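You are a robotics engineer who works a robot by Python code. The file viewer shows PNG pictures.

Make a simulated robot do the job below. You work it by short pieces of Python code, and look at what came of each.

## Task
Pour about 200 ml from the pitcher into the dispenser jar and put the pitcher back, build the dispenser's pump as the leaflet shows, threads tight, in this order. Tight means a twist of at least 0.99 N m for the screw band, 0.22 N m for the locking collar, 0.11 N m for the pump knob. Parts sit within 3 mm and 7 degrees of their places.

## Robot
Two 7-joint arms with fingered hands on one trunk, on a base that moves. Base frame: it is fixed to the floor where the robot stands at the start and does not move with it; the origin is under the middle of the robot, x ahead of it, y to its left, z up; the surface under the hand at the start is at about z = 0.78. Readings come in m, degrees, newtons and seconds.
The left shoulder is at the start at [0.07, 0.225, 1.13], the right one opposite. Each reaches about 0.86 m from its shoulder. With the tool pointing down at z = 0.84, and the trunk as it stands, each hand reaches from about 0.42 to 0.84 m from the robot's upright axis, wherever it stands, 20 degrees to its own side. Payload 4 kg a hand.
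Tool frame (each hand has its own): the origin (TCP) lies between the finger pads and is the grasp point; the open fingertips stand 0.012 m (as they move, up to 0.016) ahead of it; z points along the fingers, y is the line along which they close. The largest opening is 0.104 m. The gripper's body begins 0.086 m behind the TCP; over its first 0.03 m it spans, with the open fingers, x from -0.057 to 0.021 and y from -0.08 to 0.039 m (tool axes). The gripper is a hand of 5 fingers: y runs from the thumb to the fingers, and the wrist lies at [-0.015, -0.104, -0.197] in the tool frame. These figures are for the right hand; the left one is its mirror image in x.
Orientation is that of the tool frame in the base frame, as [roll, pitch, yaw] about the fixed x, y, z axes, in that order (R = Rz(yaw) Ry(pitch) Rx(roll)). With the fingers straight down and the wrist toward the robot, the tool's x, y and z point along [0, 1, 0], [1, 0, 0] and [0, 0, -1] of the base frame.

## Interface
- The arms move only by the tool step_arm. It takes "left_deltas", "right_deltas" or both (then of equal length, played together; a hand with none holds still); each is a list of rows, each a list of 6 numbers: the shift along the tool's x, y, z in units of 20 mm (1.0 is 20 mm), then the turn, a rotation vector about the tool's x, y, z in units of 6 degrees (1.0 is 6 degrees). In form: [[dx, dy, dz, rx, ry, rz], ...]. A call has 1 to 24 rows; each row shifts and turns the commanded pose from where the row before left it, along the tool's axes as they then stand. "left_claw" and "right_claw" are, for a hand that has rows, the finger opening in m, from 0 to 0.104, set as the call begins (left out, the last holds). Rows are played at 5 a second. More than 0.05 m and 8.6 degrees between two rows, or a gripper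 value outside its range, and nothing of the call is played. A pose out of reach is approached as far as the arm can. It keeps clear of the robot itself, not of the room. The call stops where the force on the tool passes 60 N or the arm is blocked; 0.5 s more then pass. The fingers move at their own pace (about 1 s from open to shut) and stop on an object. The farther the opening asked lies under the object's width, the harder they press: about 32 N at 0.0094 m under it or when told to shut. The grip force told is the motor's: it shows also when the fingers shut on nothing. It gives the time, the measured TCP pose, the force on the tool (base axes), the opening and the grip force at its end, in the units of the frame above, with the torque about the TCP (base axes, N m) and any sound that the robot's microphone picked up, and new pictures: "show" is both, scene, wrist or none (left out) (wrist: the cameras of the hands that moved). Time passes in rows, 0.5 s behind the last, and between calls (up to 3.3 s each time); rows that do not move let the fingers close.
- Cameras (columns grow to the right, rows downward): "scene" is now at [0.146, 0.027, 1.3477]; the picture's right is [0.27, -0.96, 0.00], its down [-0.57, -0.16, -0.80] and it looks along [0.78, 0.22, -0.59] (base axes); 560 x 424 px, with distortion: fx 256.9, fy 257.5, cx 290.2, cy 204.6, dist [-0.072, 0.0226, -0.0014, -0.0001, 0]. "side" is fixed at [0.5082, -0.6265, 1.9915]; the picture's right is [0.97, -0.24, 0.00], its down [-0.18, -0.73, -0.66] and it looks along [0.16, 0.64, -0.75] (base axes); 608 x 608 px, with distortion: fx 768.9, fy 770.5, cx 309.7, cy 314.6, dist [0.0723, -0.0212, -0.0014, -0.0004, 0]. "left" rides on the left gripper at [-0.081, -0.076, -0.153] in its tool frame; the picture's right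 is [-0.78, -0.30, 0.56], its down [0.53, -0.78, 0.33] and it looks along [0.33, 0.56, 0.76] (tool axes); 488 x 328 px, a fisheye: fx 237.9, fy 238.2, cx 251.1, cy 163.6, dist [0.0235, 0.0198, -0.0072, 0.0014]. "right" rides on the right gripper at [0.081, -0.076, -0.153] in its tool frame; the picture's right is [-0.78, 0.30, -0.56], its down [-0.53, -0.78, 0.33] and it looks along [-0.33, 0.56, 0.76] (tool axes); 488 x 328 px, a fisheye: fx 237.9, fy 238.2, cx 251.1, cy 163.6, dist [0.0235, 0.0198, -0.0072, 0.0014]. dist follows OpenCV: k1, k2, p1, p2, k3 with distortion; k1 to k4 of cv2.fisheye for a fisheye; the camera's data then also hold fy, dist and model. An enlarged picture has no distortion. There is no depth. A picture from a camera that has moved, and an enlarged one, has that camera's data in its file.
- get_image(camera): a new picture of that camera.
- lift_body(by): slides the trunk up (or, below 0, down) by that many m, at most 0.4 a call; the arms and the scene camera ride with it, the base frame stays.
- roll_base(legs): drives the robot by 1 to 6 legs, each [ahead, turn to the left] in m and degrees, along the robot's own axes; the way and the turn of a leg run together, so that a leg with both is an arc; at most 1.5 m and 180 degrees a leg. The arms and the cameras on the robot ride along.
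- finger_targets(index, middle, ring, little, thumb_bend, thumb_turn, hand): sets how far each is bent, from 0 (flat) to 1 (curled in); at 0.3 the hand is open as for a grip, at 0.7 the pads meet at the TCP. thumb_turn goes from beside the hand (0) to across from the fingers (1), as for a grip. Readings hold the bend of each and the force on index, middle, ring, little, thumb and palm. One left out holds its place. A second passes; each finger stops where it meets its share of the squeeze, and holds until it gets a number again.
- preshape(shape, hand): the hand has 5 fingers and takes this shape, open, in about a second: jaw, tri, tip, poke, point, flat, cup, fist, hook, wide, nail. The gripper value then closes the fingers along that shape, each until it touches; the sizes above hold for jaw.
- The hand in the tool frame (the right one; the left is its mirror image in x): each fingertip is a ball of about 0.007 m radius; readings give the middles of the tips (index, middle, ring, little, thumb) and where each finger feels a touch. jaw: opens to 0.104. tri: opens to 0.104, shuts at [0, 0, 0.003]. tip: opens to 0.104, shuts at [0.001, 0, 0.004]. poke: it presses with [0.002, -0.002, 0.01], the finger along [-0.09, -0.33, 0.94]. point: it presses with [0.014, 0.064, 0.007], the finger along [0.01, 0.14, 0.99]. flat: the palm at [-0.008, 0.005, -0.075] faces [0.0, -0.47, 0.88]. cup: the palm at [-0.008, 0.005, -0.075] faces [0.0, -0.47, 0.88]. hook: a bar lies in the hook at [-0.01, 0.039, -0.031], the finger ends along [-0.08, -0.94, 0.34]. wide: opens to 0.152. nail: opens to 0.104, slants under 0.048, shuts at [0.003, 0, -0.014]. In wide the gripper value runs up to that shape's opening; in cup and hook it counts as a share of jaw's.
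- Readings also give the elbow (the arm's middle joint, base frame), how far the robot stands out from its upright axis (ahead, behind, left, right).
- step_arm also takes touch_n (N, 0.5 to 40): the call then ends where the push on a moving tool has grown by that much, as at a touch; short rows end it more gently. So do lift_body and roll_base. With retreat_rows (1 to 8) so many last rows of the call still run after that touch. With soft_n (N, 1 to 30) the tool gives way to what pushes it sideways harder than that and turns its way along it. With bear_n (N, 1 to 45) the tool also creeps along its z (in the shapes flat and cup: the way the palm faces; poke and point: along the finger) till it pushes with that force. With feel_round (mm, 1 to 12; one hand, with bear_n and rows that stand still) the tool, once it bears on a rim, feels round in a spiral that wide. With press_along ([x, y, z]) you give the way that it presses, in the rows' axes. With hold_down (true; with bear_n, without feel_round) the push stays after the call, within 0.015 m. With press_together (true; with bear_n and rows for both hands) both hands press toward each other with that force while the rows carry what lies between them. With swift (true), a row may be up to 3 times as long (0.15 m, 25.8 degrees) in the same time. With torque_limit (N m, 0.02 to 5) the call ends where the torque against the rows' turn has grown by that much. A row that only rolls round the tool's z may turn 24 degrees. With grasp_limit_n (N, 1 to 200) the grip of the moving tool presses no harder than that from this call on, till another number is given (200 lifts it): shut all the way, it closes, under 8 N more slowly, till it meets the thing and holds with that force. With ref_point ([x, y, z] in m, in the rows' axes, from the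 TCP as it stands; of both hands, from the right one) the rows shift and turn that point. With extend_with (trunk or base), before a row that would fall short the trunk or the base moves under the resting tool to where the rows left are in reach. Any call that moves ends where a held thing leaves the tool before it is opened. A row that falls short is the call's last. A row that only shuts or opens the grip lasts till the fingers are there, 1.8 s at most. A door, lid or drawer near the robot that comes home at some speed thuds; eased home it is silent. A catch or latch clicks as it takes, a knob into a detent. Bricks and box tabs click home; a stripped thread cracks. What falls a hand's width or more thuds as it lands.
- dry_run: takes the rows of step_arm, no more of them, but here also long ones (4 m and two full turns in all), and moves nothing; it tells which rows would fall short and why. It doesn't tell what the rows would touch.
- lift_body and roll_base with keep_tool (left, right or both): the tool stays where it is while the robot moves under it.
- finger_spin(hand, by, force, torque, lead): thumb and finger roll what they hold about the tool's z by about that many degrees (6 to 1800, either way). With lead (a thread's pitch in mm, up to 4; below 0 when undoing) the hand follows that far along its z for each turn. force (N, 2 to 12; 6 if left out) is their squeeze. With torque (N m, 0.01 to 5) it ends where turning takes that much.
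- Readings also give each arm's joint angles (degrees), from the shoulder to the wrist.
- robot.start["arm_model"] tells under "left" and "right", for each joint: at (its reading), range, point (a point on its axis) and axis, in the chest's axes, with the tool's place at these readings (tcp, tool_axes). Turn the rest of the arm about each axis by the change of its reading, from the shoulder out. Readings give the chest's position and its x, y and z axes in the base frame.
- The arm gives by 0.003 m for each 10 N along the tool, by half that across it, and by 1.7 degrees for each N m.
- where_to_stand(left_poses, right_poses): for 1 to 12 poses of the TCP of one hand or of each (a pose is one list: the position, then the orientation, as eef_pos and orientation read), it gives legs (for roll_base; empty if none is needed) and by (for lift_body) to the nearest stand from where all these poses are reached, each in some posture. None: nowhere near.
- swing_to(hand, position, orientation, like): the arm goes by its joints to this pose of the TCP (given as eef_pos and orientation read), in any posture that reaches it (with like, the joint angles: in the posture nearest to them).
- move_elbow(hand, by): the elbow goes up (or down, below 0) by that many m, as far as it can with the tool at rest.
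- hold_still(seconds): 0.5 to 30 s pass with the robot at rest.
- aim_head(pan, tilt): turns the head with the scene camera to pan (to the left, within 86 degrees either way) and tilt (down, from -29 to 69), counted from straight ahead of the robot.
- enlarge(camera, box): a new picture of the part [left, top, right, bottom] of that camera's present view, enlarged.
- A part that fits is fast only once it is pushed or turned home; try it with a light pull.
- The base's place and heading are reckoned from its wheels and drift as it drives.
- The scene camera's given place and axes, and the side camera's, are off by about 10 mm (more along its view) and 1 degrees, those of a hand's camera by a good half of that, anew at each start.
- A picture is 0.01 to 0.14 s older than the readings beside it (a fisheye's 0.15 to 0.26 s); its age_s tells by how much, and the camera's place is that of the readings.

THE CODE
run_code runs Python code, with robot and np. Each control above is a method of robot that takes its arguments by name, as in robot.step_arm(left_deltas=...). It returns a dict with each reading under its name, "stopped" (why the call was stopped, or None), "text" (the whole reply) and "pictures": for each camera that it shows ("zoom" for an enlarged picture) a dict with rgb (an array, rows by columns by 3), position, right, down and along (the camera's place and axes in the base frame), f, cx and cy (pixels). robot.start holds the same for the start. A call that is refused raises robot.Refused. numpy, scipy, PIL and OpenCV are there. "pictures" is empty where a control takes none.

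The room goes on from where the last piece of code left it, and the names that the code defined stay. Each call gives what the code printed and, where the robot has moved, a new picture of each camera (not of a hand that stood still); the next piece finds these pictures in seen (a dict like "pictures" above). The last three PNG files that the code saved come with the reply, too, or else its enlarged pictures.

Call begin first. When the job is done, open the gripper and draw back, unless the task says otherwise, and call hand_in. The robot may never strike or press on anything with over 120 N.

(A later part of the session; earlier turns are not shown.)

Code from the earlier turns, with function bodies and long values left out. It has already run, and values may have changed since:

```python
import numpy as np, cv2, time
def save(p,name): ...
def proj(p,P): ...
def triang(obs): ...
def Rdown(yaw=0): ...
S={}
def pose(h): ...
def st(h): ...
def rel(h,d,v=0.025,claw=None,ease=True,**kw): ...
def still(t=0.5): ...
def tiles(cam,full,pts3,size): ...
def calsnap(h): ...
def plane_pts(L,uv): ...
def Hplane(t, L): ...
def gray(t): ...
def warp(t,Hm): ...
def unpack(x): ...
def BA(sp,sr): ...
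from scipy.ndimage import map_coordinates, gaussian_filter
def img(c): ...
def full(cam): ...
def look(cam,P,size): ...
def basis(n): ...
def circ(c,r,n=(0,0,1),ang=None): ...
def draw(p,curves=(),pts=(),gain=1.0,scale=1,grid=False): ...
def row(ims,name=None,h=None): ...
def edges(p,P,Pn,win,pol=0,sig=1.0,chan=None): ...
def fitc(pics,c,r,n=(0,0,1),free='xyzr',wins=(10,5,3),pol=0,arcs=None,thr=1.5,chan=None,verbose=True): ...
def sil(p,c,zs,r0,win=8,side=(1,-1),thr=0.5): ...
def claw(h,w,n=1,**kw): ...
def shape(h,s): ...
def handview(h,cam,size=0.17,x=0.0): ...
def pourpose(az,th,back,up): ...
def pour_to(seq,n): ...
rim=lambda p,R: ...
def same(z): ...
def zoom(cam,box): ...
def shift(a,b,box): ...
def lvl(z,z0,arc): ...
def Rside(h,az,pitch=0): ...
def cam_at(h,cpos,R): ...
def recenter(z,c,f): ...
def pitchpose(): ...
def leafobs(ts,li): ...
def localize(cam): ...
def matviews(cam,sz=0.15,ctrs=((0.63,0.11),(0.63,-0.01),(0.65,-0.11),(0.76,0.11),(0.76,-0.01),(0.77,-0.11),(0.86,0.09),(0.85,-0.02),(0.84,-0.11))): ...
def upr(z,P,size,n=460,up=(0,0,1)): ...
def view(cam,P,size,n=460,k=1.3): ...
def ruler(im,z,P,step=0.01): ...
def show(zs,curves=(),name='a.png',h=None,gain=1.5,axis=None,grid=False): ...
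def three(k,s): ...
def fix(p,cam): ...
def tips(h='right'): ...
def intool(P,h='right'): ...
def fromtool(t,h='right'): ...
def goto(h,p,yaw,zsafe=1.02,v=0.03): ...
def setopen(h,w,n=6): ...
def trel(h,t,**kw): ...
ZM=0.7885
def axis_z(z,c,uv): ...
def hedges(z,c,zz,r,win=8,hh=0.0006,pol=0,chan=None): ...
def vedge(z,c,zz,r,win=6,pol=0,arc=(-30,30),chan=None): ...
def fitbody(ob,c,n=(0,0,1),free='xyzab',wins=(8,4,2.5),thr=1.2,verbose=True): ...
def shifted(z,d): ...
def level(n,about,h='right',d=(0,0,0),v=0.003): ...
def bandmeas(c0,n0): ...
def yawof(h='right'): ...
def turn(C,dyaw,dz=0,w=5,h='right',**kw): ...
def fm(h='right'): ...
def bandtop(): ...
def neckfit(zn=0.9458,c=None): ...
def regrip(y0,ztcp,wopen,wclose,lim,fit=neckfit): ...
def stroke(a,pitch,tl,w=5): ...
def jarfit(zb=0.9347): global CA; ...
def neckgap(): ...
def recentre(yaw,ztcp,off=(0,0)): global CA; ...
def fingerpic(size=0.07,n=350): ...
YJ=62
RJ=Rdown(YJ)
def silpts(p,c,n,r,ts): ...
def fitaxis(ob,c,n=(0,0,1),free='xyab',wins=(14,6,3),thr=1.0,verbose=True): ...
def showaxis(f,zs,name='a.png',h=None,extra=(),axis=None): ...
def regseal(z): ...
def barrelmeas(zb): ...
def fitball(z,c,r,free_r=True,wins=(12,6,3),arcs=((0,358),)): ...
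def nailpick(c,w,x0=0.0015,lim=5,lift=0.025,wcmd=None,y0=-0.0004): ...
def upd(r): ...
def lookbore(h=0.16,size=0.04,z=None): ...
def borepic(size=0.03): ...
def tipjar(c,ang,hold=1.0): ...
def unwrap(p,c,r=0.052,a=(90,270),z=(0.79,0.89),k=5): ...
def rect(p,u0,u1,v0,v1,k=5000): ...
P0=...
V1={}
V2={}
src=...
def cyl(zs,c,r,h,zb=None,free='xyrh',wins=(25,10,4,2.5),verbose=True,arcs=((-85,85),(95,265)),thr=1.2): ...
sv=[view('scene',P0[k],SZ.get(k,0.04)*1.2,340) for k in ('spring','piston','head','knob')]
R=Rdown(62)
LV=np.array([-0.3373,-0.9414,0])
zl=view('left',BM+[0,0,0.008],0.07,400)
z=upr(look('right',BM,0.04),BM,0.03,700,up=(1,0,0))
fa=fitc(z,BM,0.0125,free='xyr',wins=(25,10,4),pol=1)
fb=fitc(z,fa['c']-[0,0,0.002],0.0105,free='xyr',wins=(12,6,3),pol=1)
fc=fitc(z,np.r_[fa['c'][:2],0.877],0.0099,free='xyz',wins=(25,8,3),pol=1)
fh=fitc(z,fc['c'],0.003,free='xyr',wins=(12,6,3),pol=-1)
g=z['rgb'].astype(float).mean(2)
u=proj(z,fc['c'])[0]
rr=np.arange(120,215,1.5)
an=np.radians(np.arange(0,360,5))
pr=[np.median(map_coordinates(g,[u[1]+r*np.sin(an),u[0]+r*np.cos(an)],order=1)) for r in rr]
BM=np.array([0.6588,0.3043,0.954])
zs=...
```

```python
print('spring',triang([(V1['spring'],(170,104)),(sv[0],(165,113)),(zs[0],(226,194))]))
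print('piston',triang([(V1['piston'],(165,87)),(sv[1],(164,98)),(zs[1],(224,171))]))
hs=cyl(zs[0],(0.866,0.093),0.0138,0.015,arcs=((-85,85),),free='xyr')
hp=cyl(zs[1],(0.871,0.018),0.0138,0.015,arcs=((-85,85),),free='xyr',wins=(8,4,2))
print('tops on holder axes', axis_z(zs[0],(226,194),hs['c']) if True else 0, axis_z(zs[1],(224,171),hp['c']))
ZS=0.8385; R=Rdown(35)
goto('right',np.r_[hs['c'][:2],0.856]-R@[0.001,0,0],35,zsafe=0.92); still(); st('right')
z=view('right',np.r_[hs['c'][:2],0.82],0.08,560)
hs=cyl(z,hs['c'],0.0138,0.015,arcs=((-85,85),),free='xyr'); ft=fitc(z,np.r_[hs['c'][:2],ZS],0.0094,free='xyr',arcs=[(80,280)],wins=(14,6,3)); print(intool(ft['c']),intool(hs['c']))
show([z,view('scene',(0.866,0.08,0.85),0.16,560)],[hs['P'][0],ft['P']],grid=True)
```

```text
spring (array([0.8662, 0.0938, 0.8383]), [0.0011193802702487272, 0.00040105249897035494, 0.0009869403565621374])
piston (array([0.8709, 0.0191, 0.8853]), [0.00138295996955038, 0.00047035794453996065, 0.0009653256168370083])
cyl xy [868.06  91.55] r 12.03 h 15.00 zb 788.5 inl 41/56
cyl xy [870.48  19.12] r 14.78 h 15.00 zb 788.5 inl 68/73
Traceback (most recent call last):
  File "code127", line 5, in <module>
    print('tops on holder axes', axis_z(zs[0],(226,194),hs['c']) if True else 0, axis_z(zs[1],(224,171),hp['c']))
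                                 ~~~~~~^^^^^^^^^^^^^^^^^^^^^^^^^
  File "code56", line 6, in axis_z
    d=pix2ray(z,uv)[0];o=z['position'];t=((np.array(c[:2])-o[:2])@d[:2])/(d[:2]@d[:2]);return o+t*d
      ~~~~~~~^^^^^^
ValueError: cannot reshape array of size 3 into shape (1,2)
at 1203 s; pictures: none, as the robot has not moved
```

```python
ZS=0.8385; R=Rdown(35); cs=np.array([0.8660,0.0935])
goto('right',np.r_[cs,0.858]-R@[0.001,0,0],35,zsafe=0.92); still(); st('right')
z=view('right',np.r_[cs,0.82],0.08,560)
hs=cyl(z,cs,0.0138,0.015,arcs=((-85,85),),free='xyr',wins=(10,4,2.5)); ft=fitc(z,np.r_[cs,ZS],0.0094,free='xyr',arcs=[(80,280)],wins=(14,6,3)); print(intool(ft['c']),intool(hs['c']))
show([z,view('scene',(0.866,0.08,0.85),0.16,560)],[hs['P'][0],ft['P']],grid=True)
```

```text
right pos [0.8666, 0.0921, 0.858] rpy [-180.0, 0.2, 124.9] F [0.1, -0.4, 0.2] M [0.03, 0.02, -0.02] w 0.0345 g 0.0 ff [0.0, 0.0, 0.0, 0.0, 0.0, 0.1] q [65.0, 33.5, -81.5, 67.9, 63.4, -41.1, 14.9] t 1204.9
cyl xy [865.07  93.7 ] r 13.93 h 15.00 zb 788.5 inl 58/68
circle c [0.8646 0.0943 0.8385] r 8.97 tilt [0. 0.] inl 60/80 med 0.60
[ 0.003  -0.0004  0.0195] [ 0.0024 -0.0003  0.0695]
at 1205 s; pictures: scene, right, side, a.png
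```

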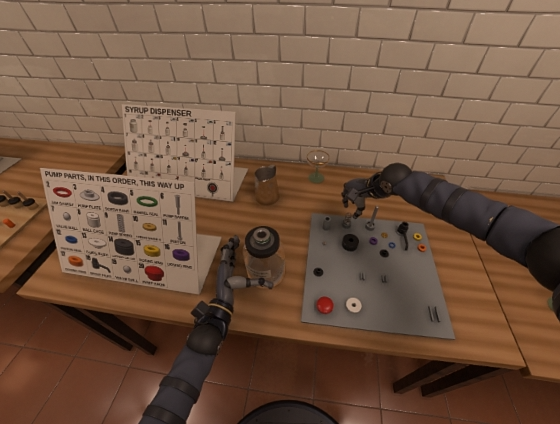

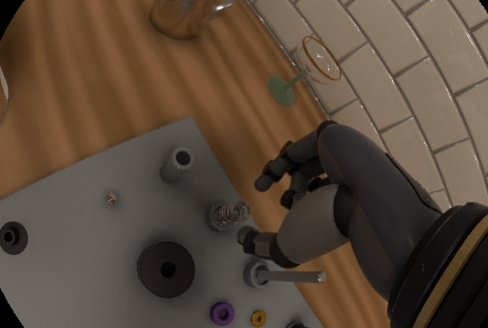

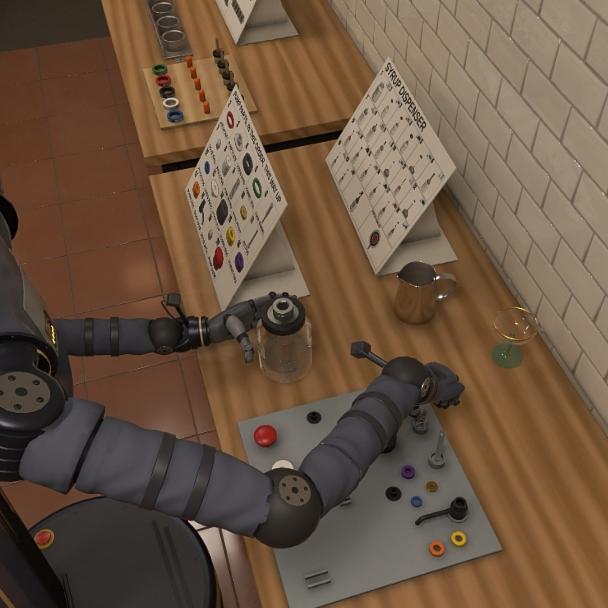

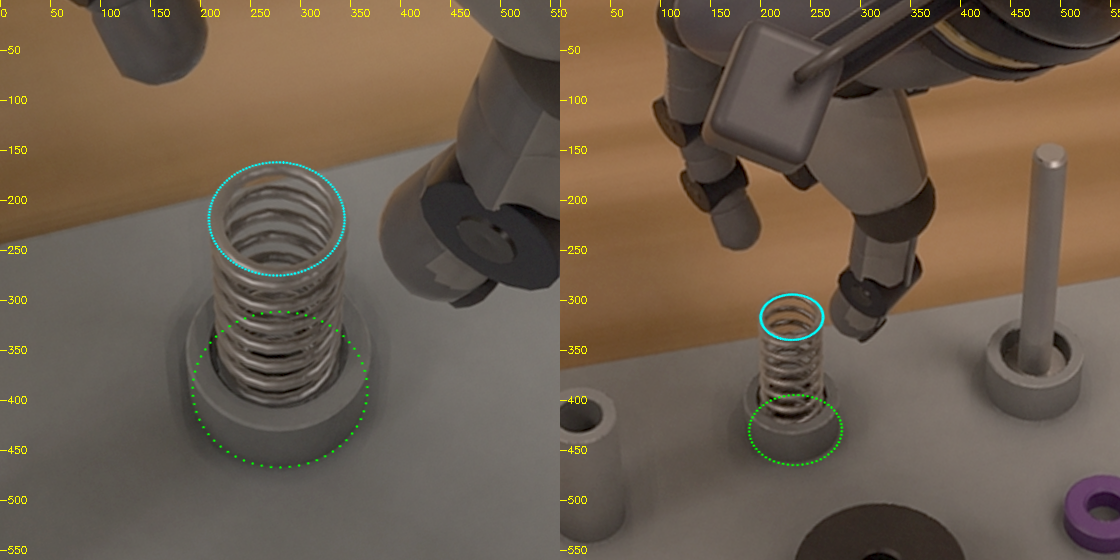

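```python
trel('right',[0.0012,0.0002,0]); rel('right',[0,0,-0.024],v=0.004,touch_n=2)
claw('right',0.006,8,grasp_limit_n=6); st('right'); print(tips()[[0,4]].tolist(),S['right_touch'])
rel('right',[0,0,0.03],v=0.003,touch_n=4); still(); st('right'); print(tips()[[0,4]].tolist(),S['right_touch'])
P=fromtool([0.001,0,0.02]); show([view('right',P,0.08,500),view('scene',P,0.14,500)],grid=True)
```

```text
right pos [0.8661, 0.0935, 0.8363] rpy [-180.0, 0.2, 124.8] F [-0.8, -0.3, -0.1] M [0.01, 0.0, -0.05] w 0.0166 g 5.2 ff [4.7, 0.0, 0.1, 0.1, 4.7, 0.0] q [63.0, 31.9, -81.5, 64.6, 63.1, -38.6, 13.7] t 1209.6
[[0.001, 0.0135, 0.0043], [-0.0002, -0.0155, 0.0031]] [[0.0021, 0.0089, 0.0044], None, None, None, [0.0013, -0.0097, 0.0033]]
right pos [0.8677, 0.0931, 0.8649] rpy [-180.0, 0.2, 124.8] F [0.5, -0.2, -0.3] M [0.02, 0.0, -0.02] w 0.014 g 6.3 ff [4.4, 0.0, 0.0, 0.1, 4.6, 0.1] q [66.3, 34.0, -82.5, 68.9, 63.9, -41.5, 15.8] t 1213.2
[[0.0006, 0.0147, 0.0044], [0.0016, -0.0145, 0.0025]] [[0.0021, 0.0096, 0.0037], None, None, None, [0.0028, -0.0077, 0.0028]]
at 1213 s; pictures: scene, right, side, a.png
```

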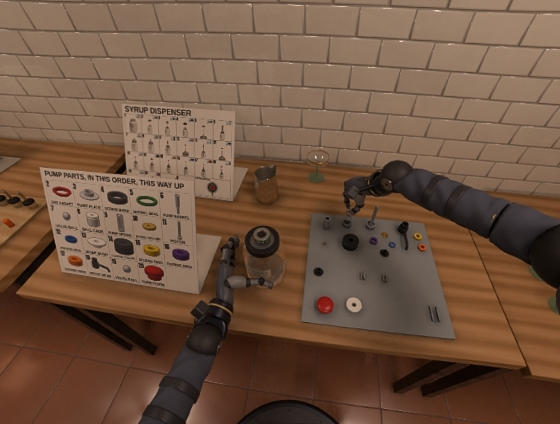

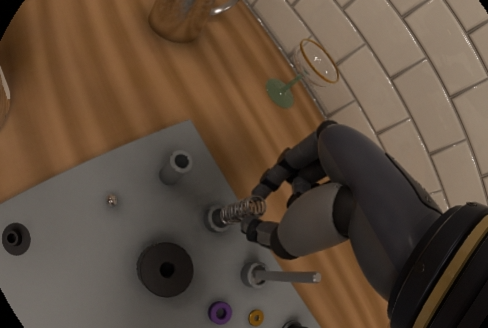

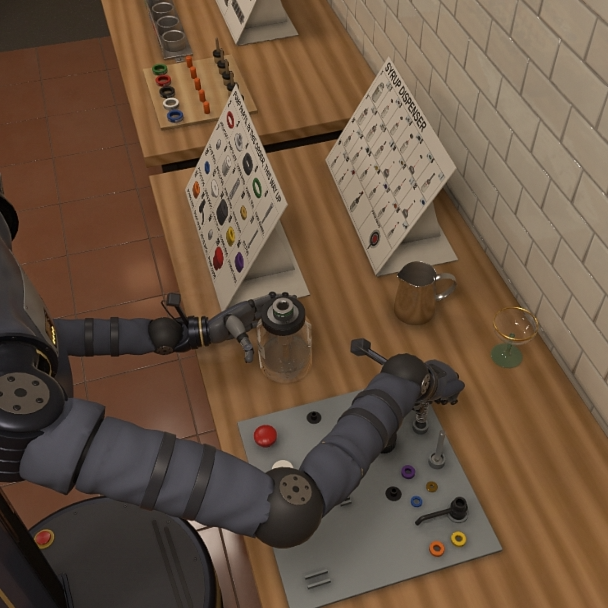

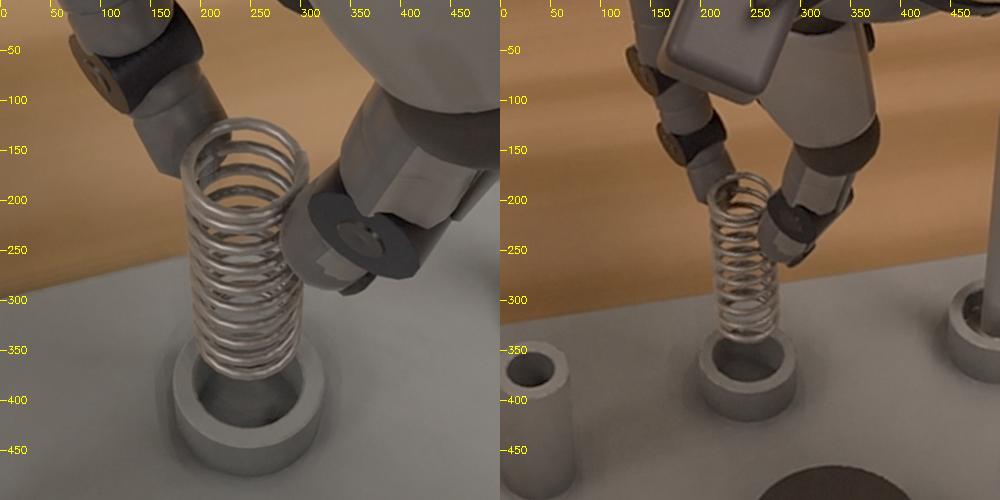

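```python
T=np.array([0.002,0.0,0.0478])
goto('right',BM+[0,0,0.008]-RJ@T,YJ,zsafe=1.03); still(); st('right')
cc=fromtool(T)
zl=view('left',BM+[0,0,0.025],0.09,560); zr=view('right',BM+[0,0,0.025],0.09,560)
fm_=fitc(zr,BM,0.0188,free='xy',wins=(14,6,3),pol=-1,arcs=[(-110,110)])
fb=fitc(zr,cc,0.009,free='xy',arcs=[(-80,80)],wins=(10,5,3)); ft=fitc(zr,cc+[0,0,0.05],0.009,free='xy',arcs=[(100,260)],wins=(14,5,3))
row([ruler(draw(zl,gain=1.5,grid=True),zl,BM),draw(zr,[fb['P'][::2],ft['P'][::2],fm_['P'],circ(fm_['c'],0.012)],gain=1.5)],'a.png')
```

```text
right pos [0.6595, 0.3042, 1.0106] rpy [-179.8, -0.1, 152.3] F [-0.2, 0.4, 0.4] M [0.0, 0.03, -0.01] w 0.016 g 6.4 ff [4.4, 0.0, 0.0, 0.0, 4.4, 0.0] q [78.6, 21.1, -83.4, 101.0, 62.3, -61.7, 30.6] t 1218.5
circle c [0.6583 0.3054 0.954 ] r 18.80 tilt [0. 0.] inl 78/111 med 0.53
circle c [0.6597 0.3058 0.9628] r 9.00 tilt [0. 0.] inl 61/71 med 0.43
circle c [0.6561 0.3046 1.0128] r 9.00 tilt [0. 0.] inl 42/61 med 0.49
at 1219 s; pictures: scene, right, side, a.png
```

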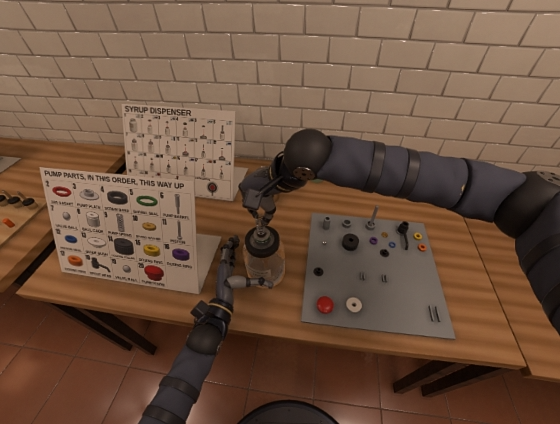

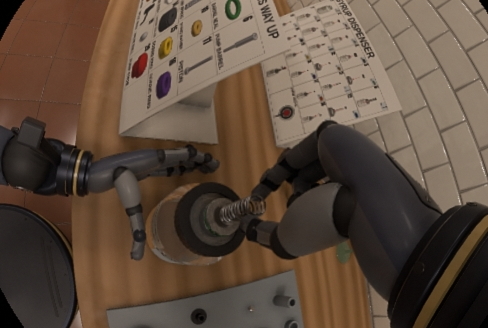

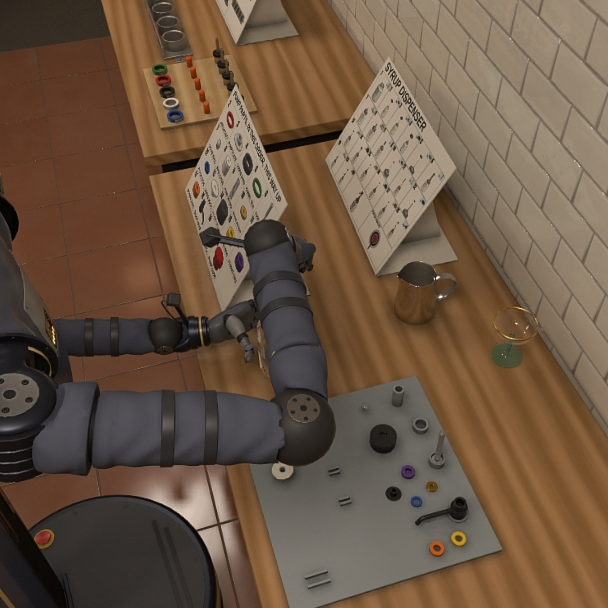

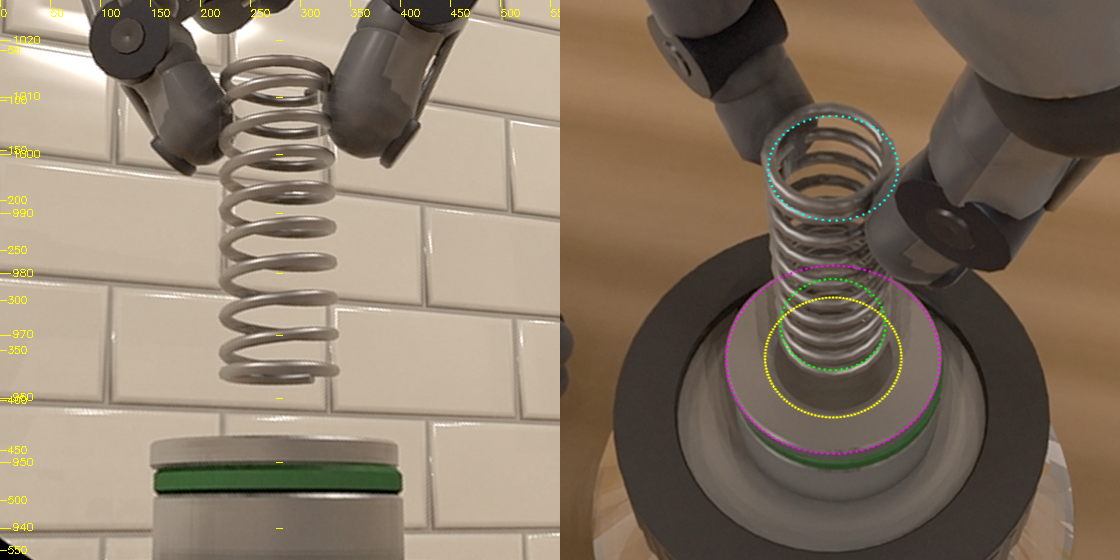

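```python
rel('right',-0.0003*LV+[-0.0003,0,0]); rel('right',[0,0,-0.018],v=0.0015,ease=False,touch_n=1.5); rel('right',[0,0,-0.025],v=0.003,ease=False,touch_n=1.5); still(); st('right'); print(S['right_mean force'])
zl=view('left',BM+[0,0,0.008],0.07,500); zr=view('right',BM+[0,0,0.008],0.07,500)
row([ruler(draw(zl,gain=1.5,grid=True),zl,BM),draw(zr,gain=1.5)],'a.png')
```

```text
right pos [0.6586, 0.3036, 0.967] rpy [-179.8, -0.1, 152.3] F [-0.1, 0.0, -0.2] M [0.04, 0.02, -0.03] w 0.0159 g 6.0 ff [4.9, 0.0, 0.0, 0.0, 4.9, 0.1] q [74.2, 20.9, -85.4, 99.3, 57.7, -58.3, 30.4] t 1224.5
[-0.28, 0.2, 0.22]
at 1225 s; pictures: scene, right, side, a.png
```

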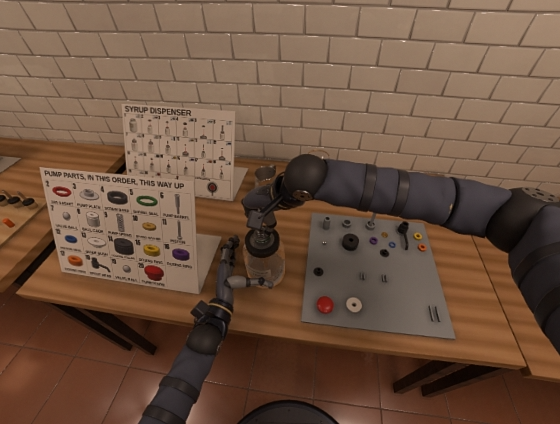

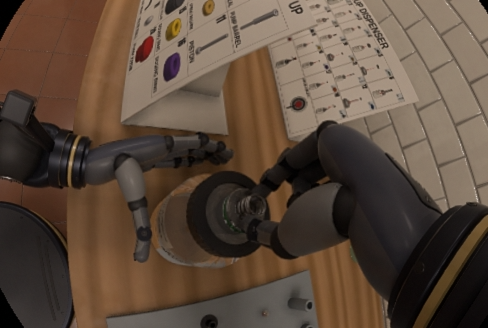

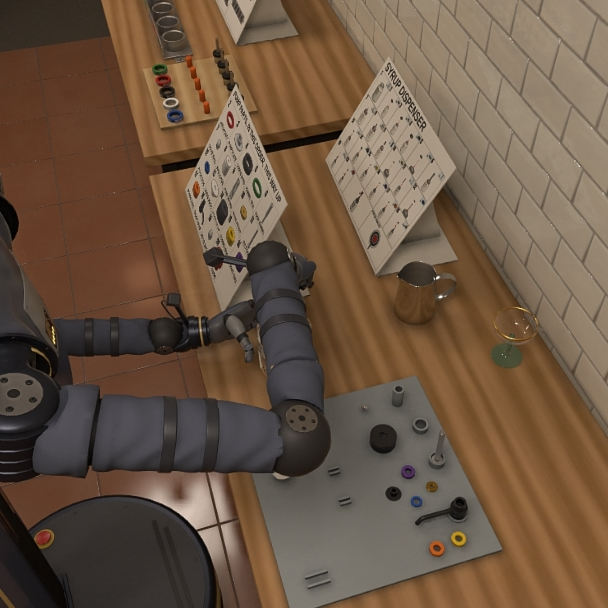

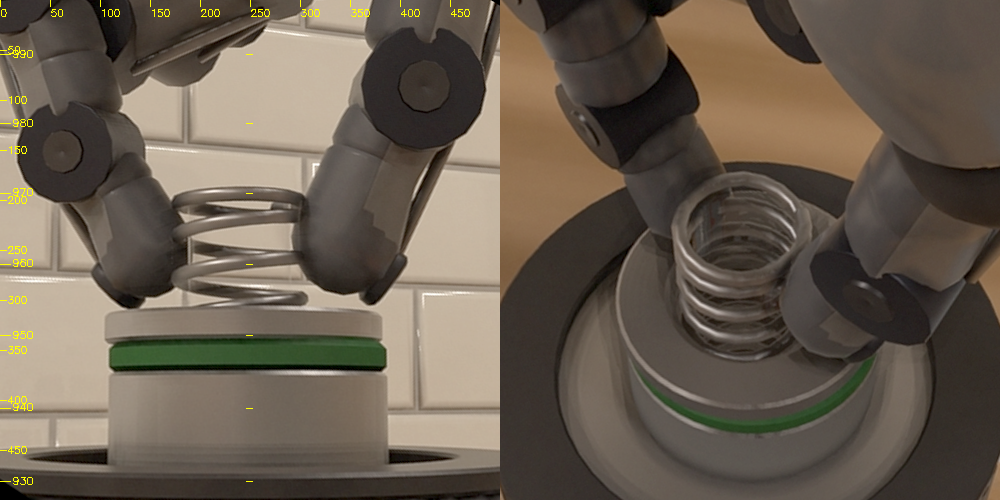

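```python
S['heard']=None; claw('right',0.034,6); print(S.get('heard')); 
rel('right',[0,0,0.03],v=0.01); lookbore(0.19)
def bore(n=600):
    z=upr(look('right',BM,0.04),BM,0.03,n,up=(1,0,0))
    fa=fitc(z,BM,0.012,free='xy',wins=(30,10,4),pol=1); return z,fa['c']
z,c_=bore(); f=fitc(z,np.r_[c_[:2],0.924],0.0093,free='xyr',wins=(20,8,3))
save(draw(z,[f['P'][::4]],gain=2.2),'a.png')
```

```text
None
circle c [0.6571 0.3049 0.954 ] r 12.00 tilt [0. 0.] inl 180/180 med 0.48
circle c [0.657  0.3054 0.924 ] r 8.77 tilt [0. 0.] inl 79/137 med 0.84
at 1230 s; pictures: scene, right, side, a.png
```

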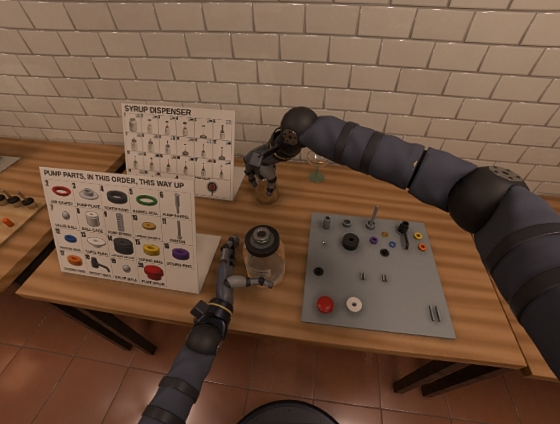

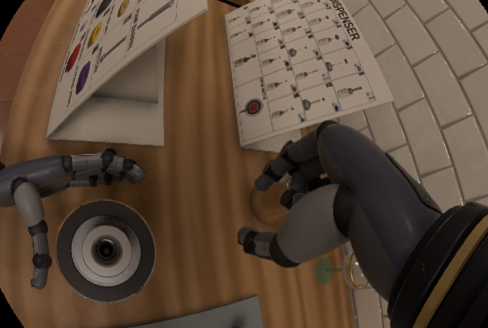

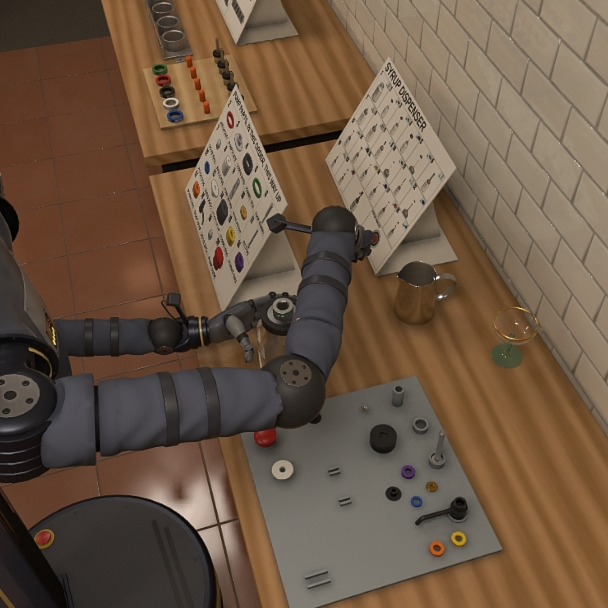

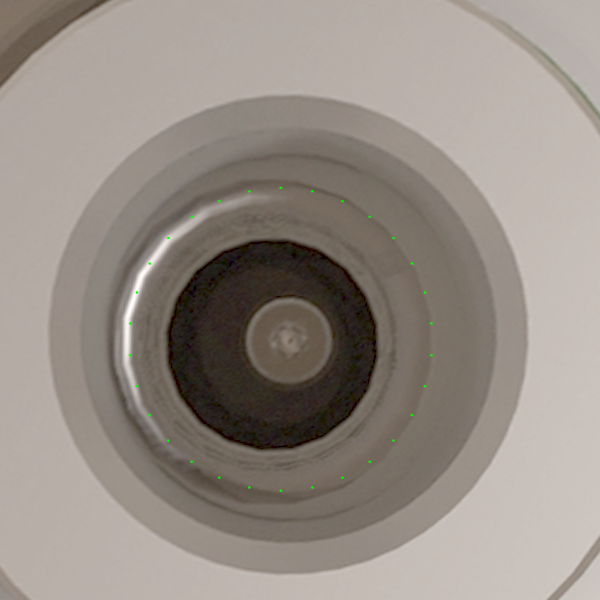

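```python
shape('right','nail'); claw('right',0.031,6,grasp_limit_n=5)
goto('right',[0.72,0.27,0.975],70,zsafe=0.99); still(); print(tips().tolist())
def toolgrid(z,plane='yz',v=0.0):
    im=draw(z,gain=1.6)
    for a in np.arange(-0.08,0.081,0.02):
        for b in np.arange(-0.11,0.0,0.02):
            t=[v,a,b+0.0037] if plane=='yz' else [a,v,b+0.0037]
            u=proj(z,fromtool(t))[0]; cv2.circle(im,(int(u[0]),int(u[1])),2,(255,255,0) if abs(a)>1e-6 else (255,0,0),-1)
    return im
za=view('left',fromtool([-0.02,0,-0.05]),0.17,560); ia=toolgrid(za,'yz',-0.02)
goto('right',[0.72,0.27,0.975],-15,zsafe=0.97); still(); st('right')
zb=view('left',fromtool([-0.02,0,-0.05]),0.17,560); ib=toolgrid(zb,'xz',0.01)
row([ia,ib],'a.png')
```

```text
[[0.0024, 0.0233, -0.0137], [-0.0091, -0.0037, -0.0473], [-0.0249, -0.0076, -0.0544], [-0.036, -0.0081, -0.0619], [0.0019, -0.0225, -0.0147]]
right pos [0.7204, 0.2702, 0.9749] rpy [179.9, 0.3, 75.3] F [-0.3, 0.0, 0.1] M [-0.04, 0.01, 0.0] w 0.0311 g 0.0 ff [0.0, 0.0, 0.0, 0.0, 0.0, 0.1] q [71.8, 7.0, -81.2, 87.9, 34.8, -102.7, 97.2] t 1240.5
at 1241 s; pictures: scene, right, side, a.png
```

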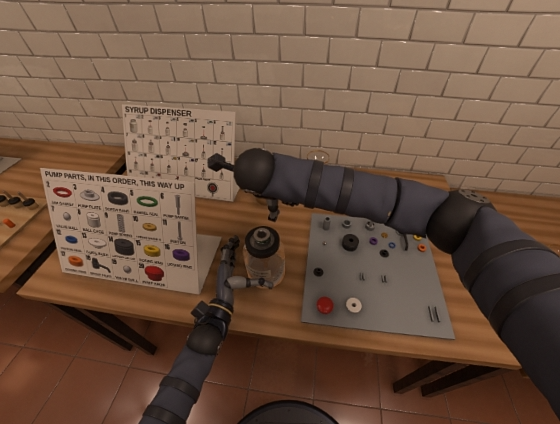

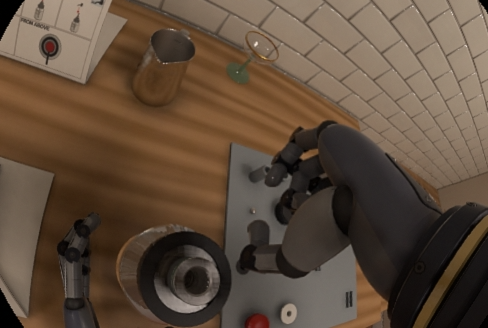

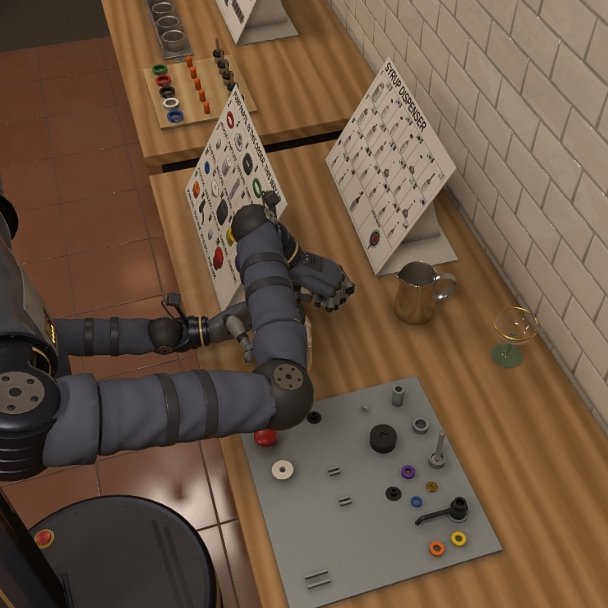

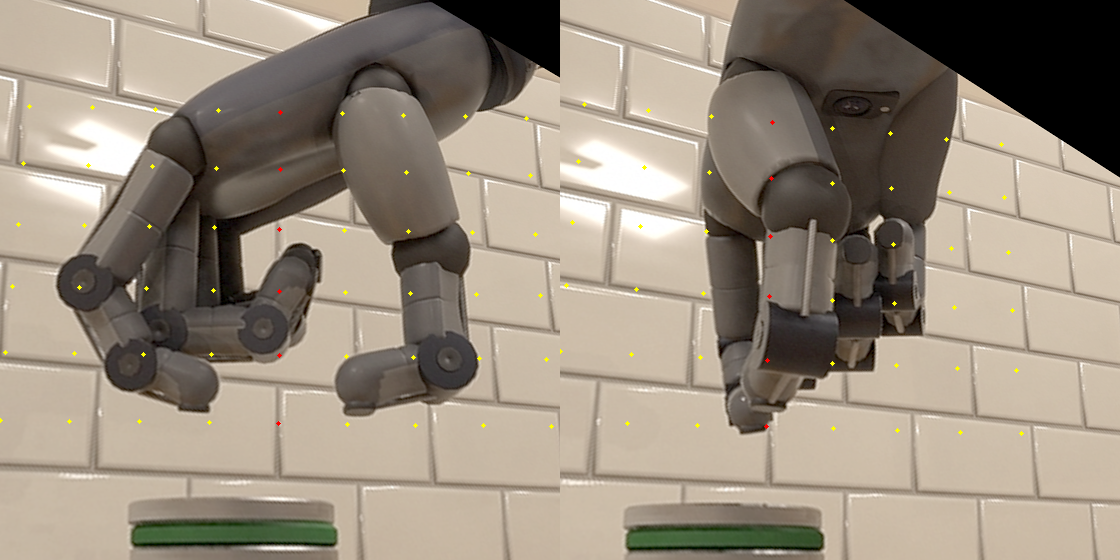

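```python
cw=np.array([0.8482,-0.0265,ZM]); R=Rdown(20)
goto('right',np.r_[cw[:2],0.90]-R@[0.002,0,0],20,zsafe=0.99); 
rel('right',[0,0,-0.085],v=0.005,touch_n=2); still(); st('right')
z=view('right',cw,0.05,460); f=cyl(z,cw,0.0098,0.003,free='xy',wins=(14,5,3)); print(intool(f['c']))
row([draw(z,f['P'],gain=1.5),draw(view('scene',cw+[0,0,0.04],0.2,600),gain=1.5)],'a.png')
```

```text
right pos [0.8484, -0.0292, 0.8163] rpy [180.0, 0.2, 109.7] F [0.2, -0.1, -0.1] M [0.0, -0.01, 0.0] w 0.0311 g 0.1 ff [0.0, 0.0, 0.0, 0.0, 0.1, 0.0] q [57.9, 46.8, -80.4, 75.1, 52.2, -37.4, 32.1] t 1249.4
cyl xy [847.51 -27.57] r 9.80 h 3.00 zb 788.5 inl 57/82
[ 0.0019 -0.0003  0.0278]
at 1249 s; pictures: scene, right, side, a.png
```

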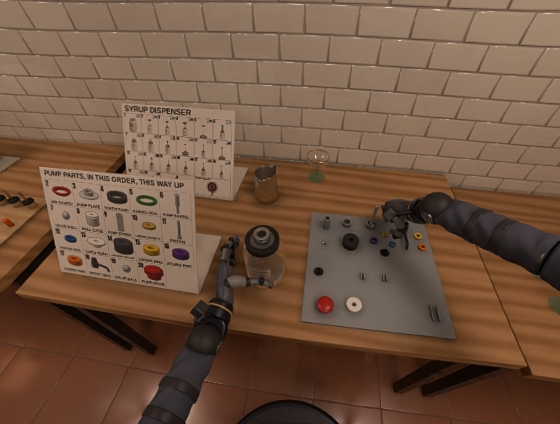

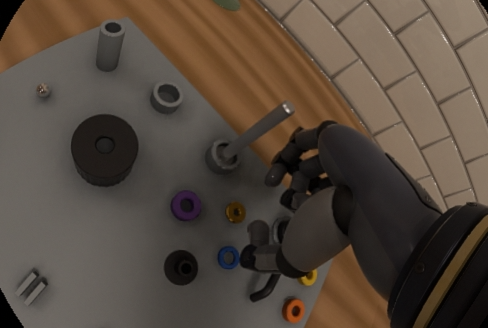

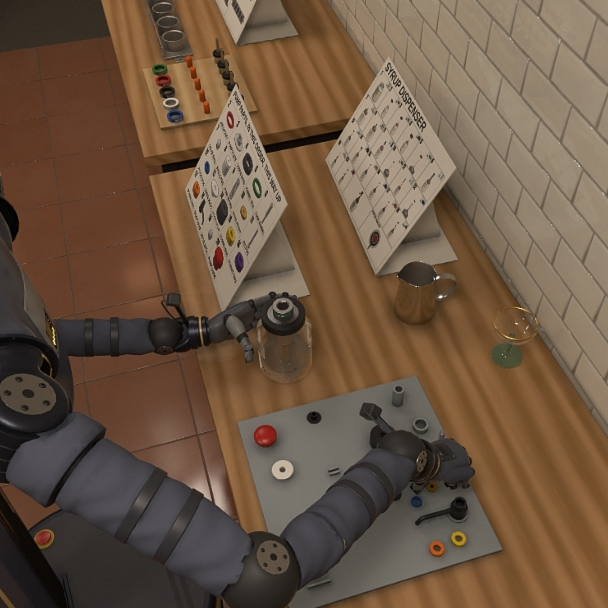

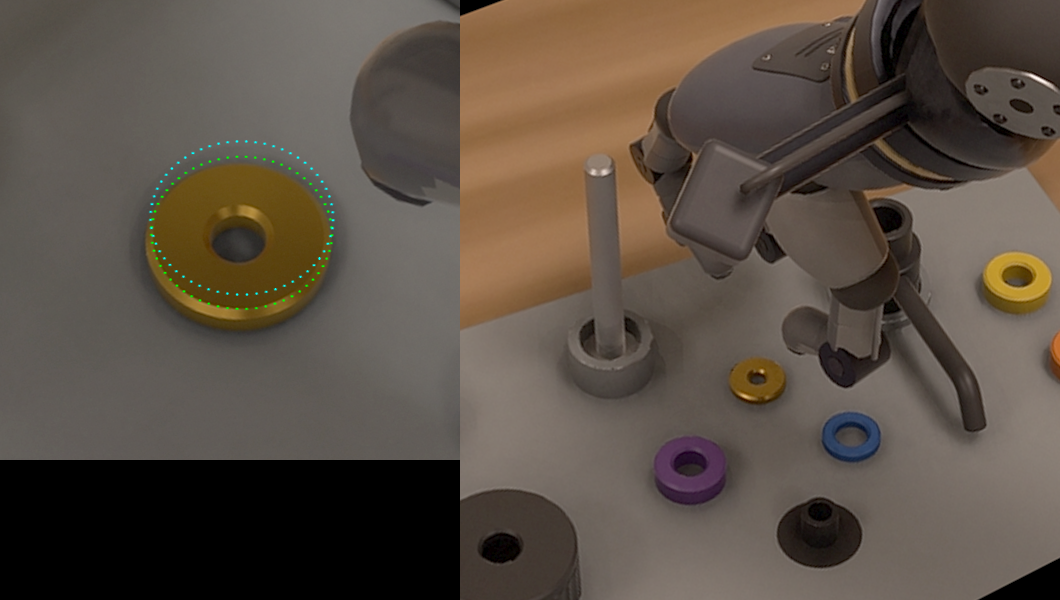

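```python
src=src.replace("arcs=((-85,85),(95,265)),thr=1.2):","arcs=((-85,85),(95,265)),thr=1.2,chan=None,pol=0):").replace("cc(x,top,ang,0.0005),win)","cc(x,top,ang,0.0005),win,pol,chan=chan)")
open('lib12.py','w').write(src); exec(src)
GOLD=(1,0,-1); BLUE=(-1,0,1)
f=cyl(z,cw,0.0098,0.003,free='xyrh',wins=(25,10,4),chan=GOLD,pol=-1); print(intool(f['c']))
cyl(V2['washer'],cw,0.0098,0.003,free='xyrh',wins=(25,10,4),chan=GOLD,pol=-1)
d=intool(f['c']); trel('right',[d[0]-0.002,d[1]+0.0003,0]); rel('right',[0,0,-0.024],v=0.002,ease=False,touch_n=1.5); still(); st('right')
z=view('right',cw,0.05,460); f=cyl(z,f['c'],f['r'],f['h'],free='xy',wins=(25,10,4),chan=GOLD,pol=-1,arcs=((-85,10),(110,265))); print(intool(f['c']))
row([draw(z,f['P'],gain=1.5),draw(view('side',cw+[0.02,-0.03,0.02],0.14,460),gain=1.5),draw(view('scene',cw+[0,0,0.04],0.2,460),gain=1.5)],'a.png')
```

```text
cyl xy [845.49 -26.13] r 9.96 h 1.84 zb 788.5 inl 139/159
[ 0.004  -0.0017  0.0278]
cyl xy [846.26 -26.56] r 9.63 h 2.95 zb 788.5 inl 153/168
right pos [0.8479, -0.0277, 0.7942] rpy [-179.9, 0.2, 109.7] F [-1.0, 0.3, 0.3] M [-0.01, 0.02, -0.01] w 0.0311 g 0.0 ff [0.0, 0.1, 0.0, 0.0, 0.1, 0.0] q [55.8, 45.1, -80.5, 72.3, 50.7, -35.0, 32.4] t 1253.3
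cyl xy [847.93 -26.7 ] r 9.96 h 1.84 zb 788.5 inl 97/122
[0.0009 0.0004 0.0057]
at 1253 s; pictures: scene, right, side, a.png
```

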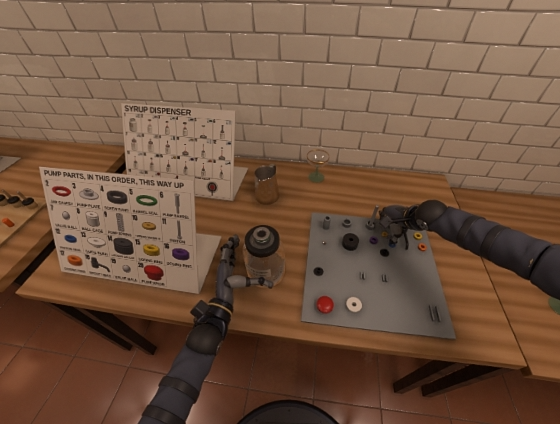

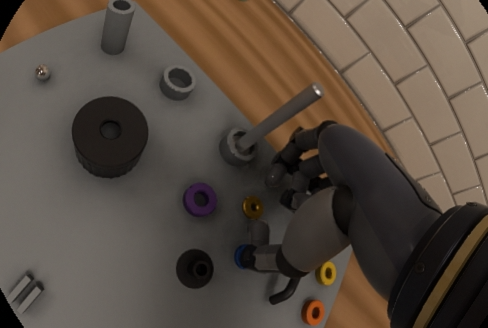

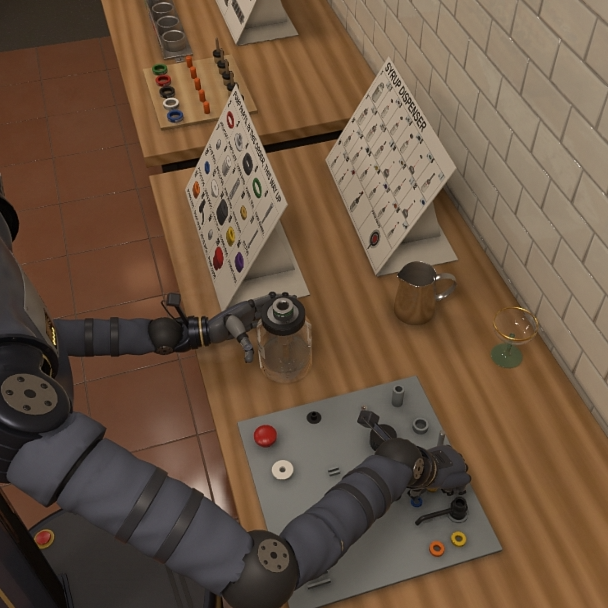

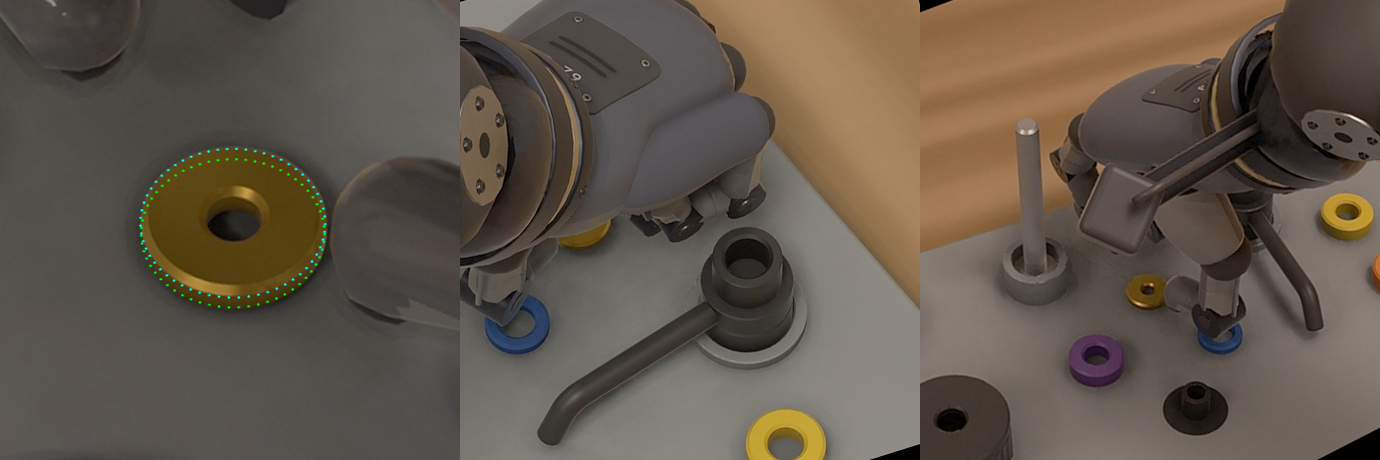

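```python
nailpick(f['c']+pose('right')[1]@[0.0003,-0.0003,0],0.0198,x0=0.002,lim=5,lift=0.02,wcmd=0.008)
P=fromtool([0.002,0,-0.008]); show([view('right',P,0.05,500),view('scene',P,0.1,500),view('side',(0.86,-0.06,0.81),0.14,400)],grid=True)
```

```text
STOPPED: stopped in row 6 (right hand): the force on the tool changed by as much as was asked; the commanded pose now lies on the row's line, as far along as the tool got
touch z 0.7838 [0.1, 0.0, 0.1, 0.1, 0.4, 0.0] [[0.0024, 0.0233, -0.0137], [0.0025, -0.0237, -0.0149]]
right pos [0.8467, -0.0272, 0.7813] rpy [180.0, 0.2, 109.7] F [0.7, -0.7, 2.8] M [-0.03, 0.03, 0.03] w 0.0158 g 4.8 ff [3.8, 0.0, 0.0, 0.2, 4.5, 0.0] q [54.8, 43.9, -80.4, 70.1, 50.6, -33.6, 31.7] t 1260.6
[[0.0036, 0.0149, -0.0141], [0.0034, -0.0154, -0.015]] [[0.0027, 0.0095, -0.0095], None, None, None, [0.0005, -0.0099, -0.0086]]
0.0145 [4.1, 0.1, 0.0, 0.1, 4.0, 0.0] [[0.0036, 0.0149, -0.0141], [0.0034, -0.0154, -0.015]] [[0.002, 0.0098, -0.008], None, None, None, [0.0022, -0.0093, -0.0082]]
at 1263 s; pictures: scene, right, side, a.png
```

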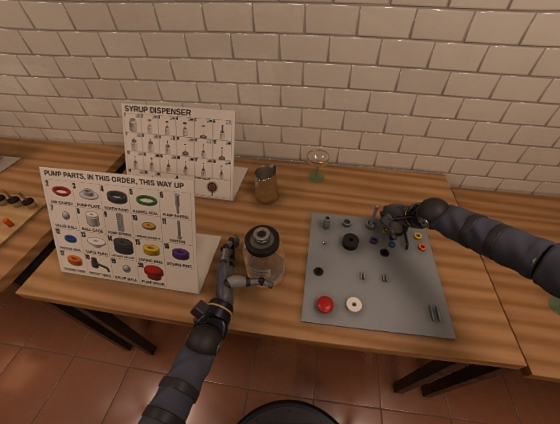

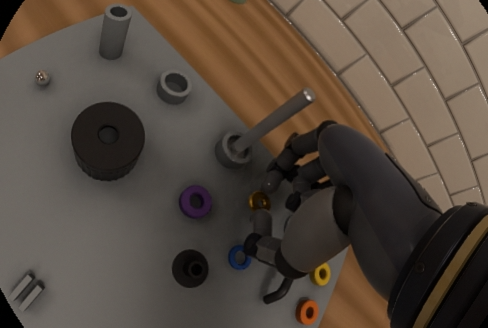

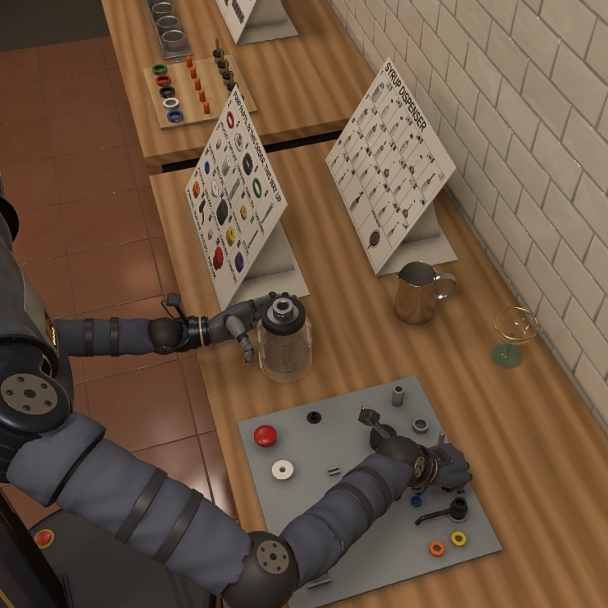

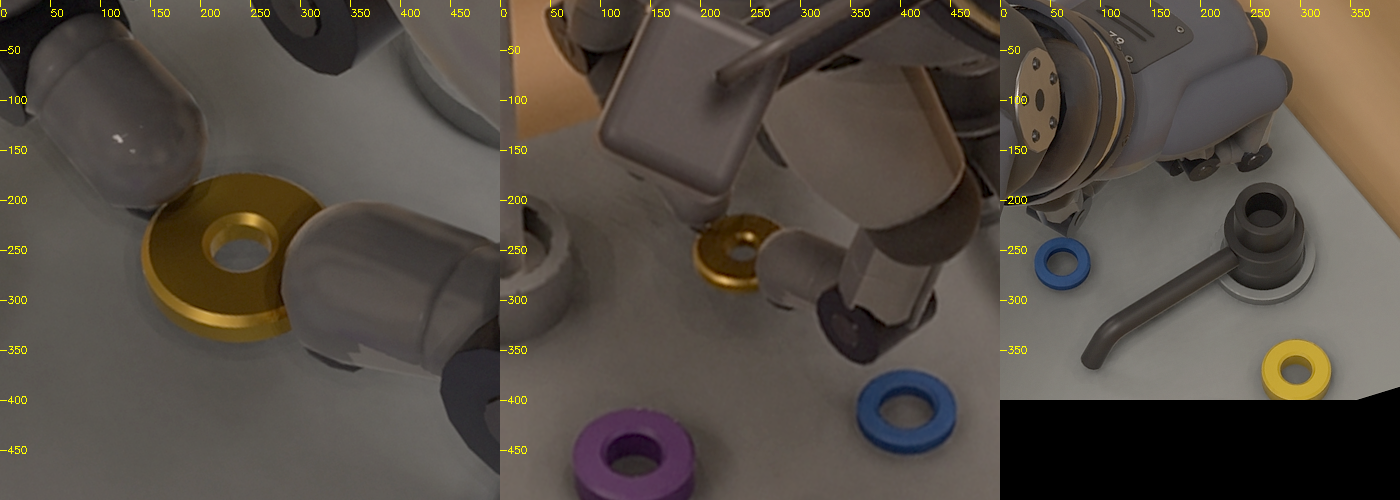

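```python
T=np.array([0.0028,-0.0002,-0.0063])
rel('right',[0,0,0.10],v=0.012)
goto('right',BM+[0,0,0.006]-RJ@T,YJ,zsafe=0.985,v=0.025); still(); st('right'); print(S['right_touch'])
def both(dz=0.006,size=0.06,n=600):
    return view('left',BM+[0,0,dz],size,n),view('right',BM+[0,0,dz],size,n)
zl,zr=both(); cc=fromtool(T)
fm_=fitc(zr,BM,0.0188,free='xy',wins=(20,6,3),pol=-1,arcs=[(-90,40)])
f=cyl(zr,cc,0.0099,0.002,zb=cc[2]+0.0008,free='xy',wins=(25,10,4),chan=GOLD,pol=-1,arcs=((-85,10),(140,200))); print(intool(f['c']))
row([ruler(draw(zl,gain=1.5,grid=True),zl,BM),draw(zr,f['P']+[fm_['P'],circ(fm_['c'],0.012)],gain=1.5)],'a.png')
```

```text
right pos [0.6602, 0.3031, 0.9532] rpy [-179.9, -0.1, 152.1] F [0.8, -0.6, 0.4] M [0.01, 0.02, -0.01] w 0.0139 g 4.9 ff [4.3, 0.0, 0.0, 0.0, 4.4, 0.0] q [70.6, 20.8, -82.9, 98.8, 55.3, -59.4, 28.9] t 1272.5
[[0.0025, 0.0088, -0.0082], None, None, None, [0.0015, -0.0098, -0.008]]
circle c [0.6569 0.3046 0.954 ] r 18.80 tilt [0. 0.] inl 66/66 med 0.23
cyl xy [657.33 303.7 ] r 9.90 h 2.00 zb 960.3 inl 31/70
[ 0.0028 -0.0008 -0.0071]
at 1273 s; pictures: scene, right, side, a.png
```

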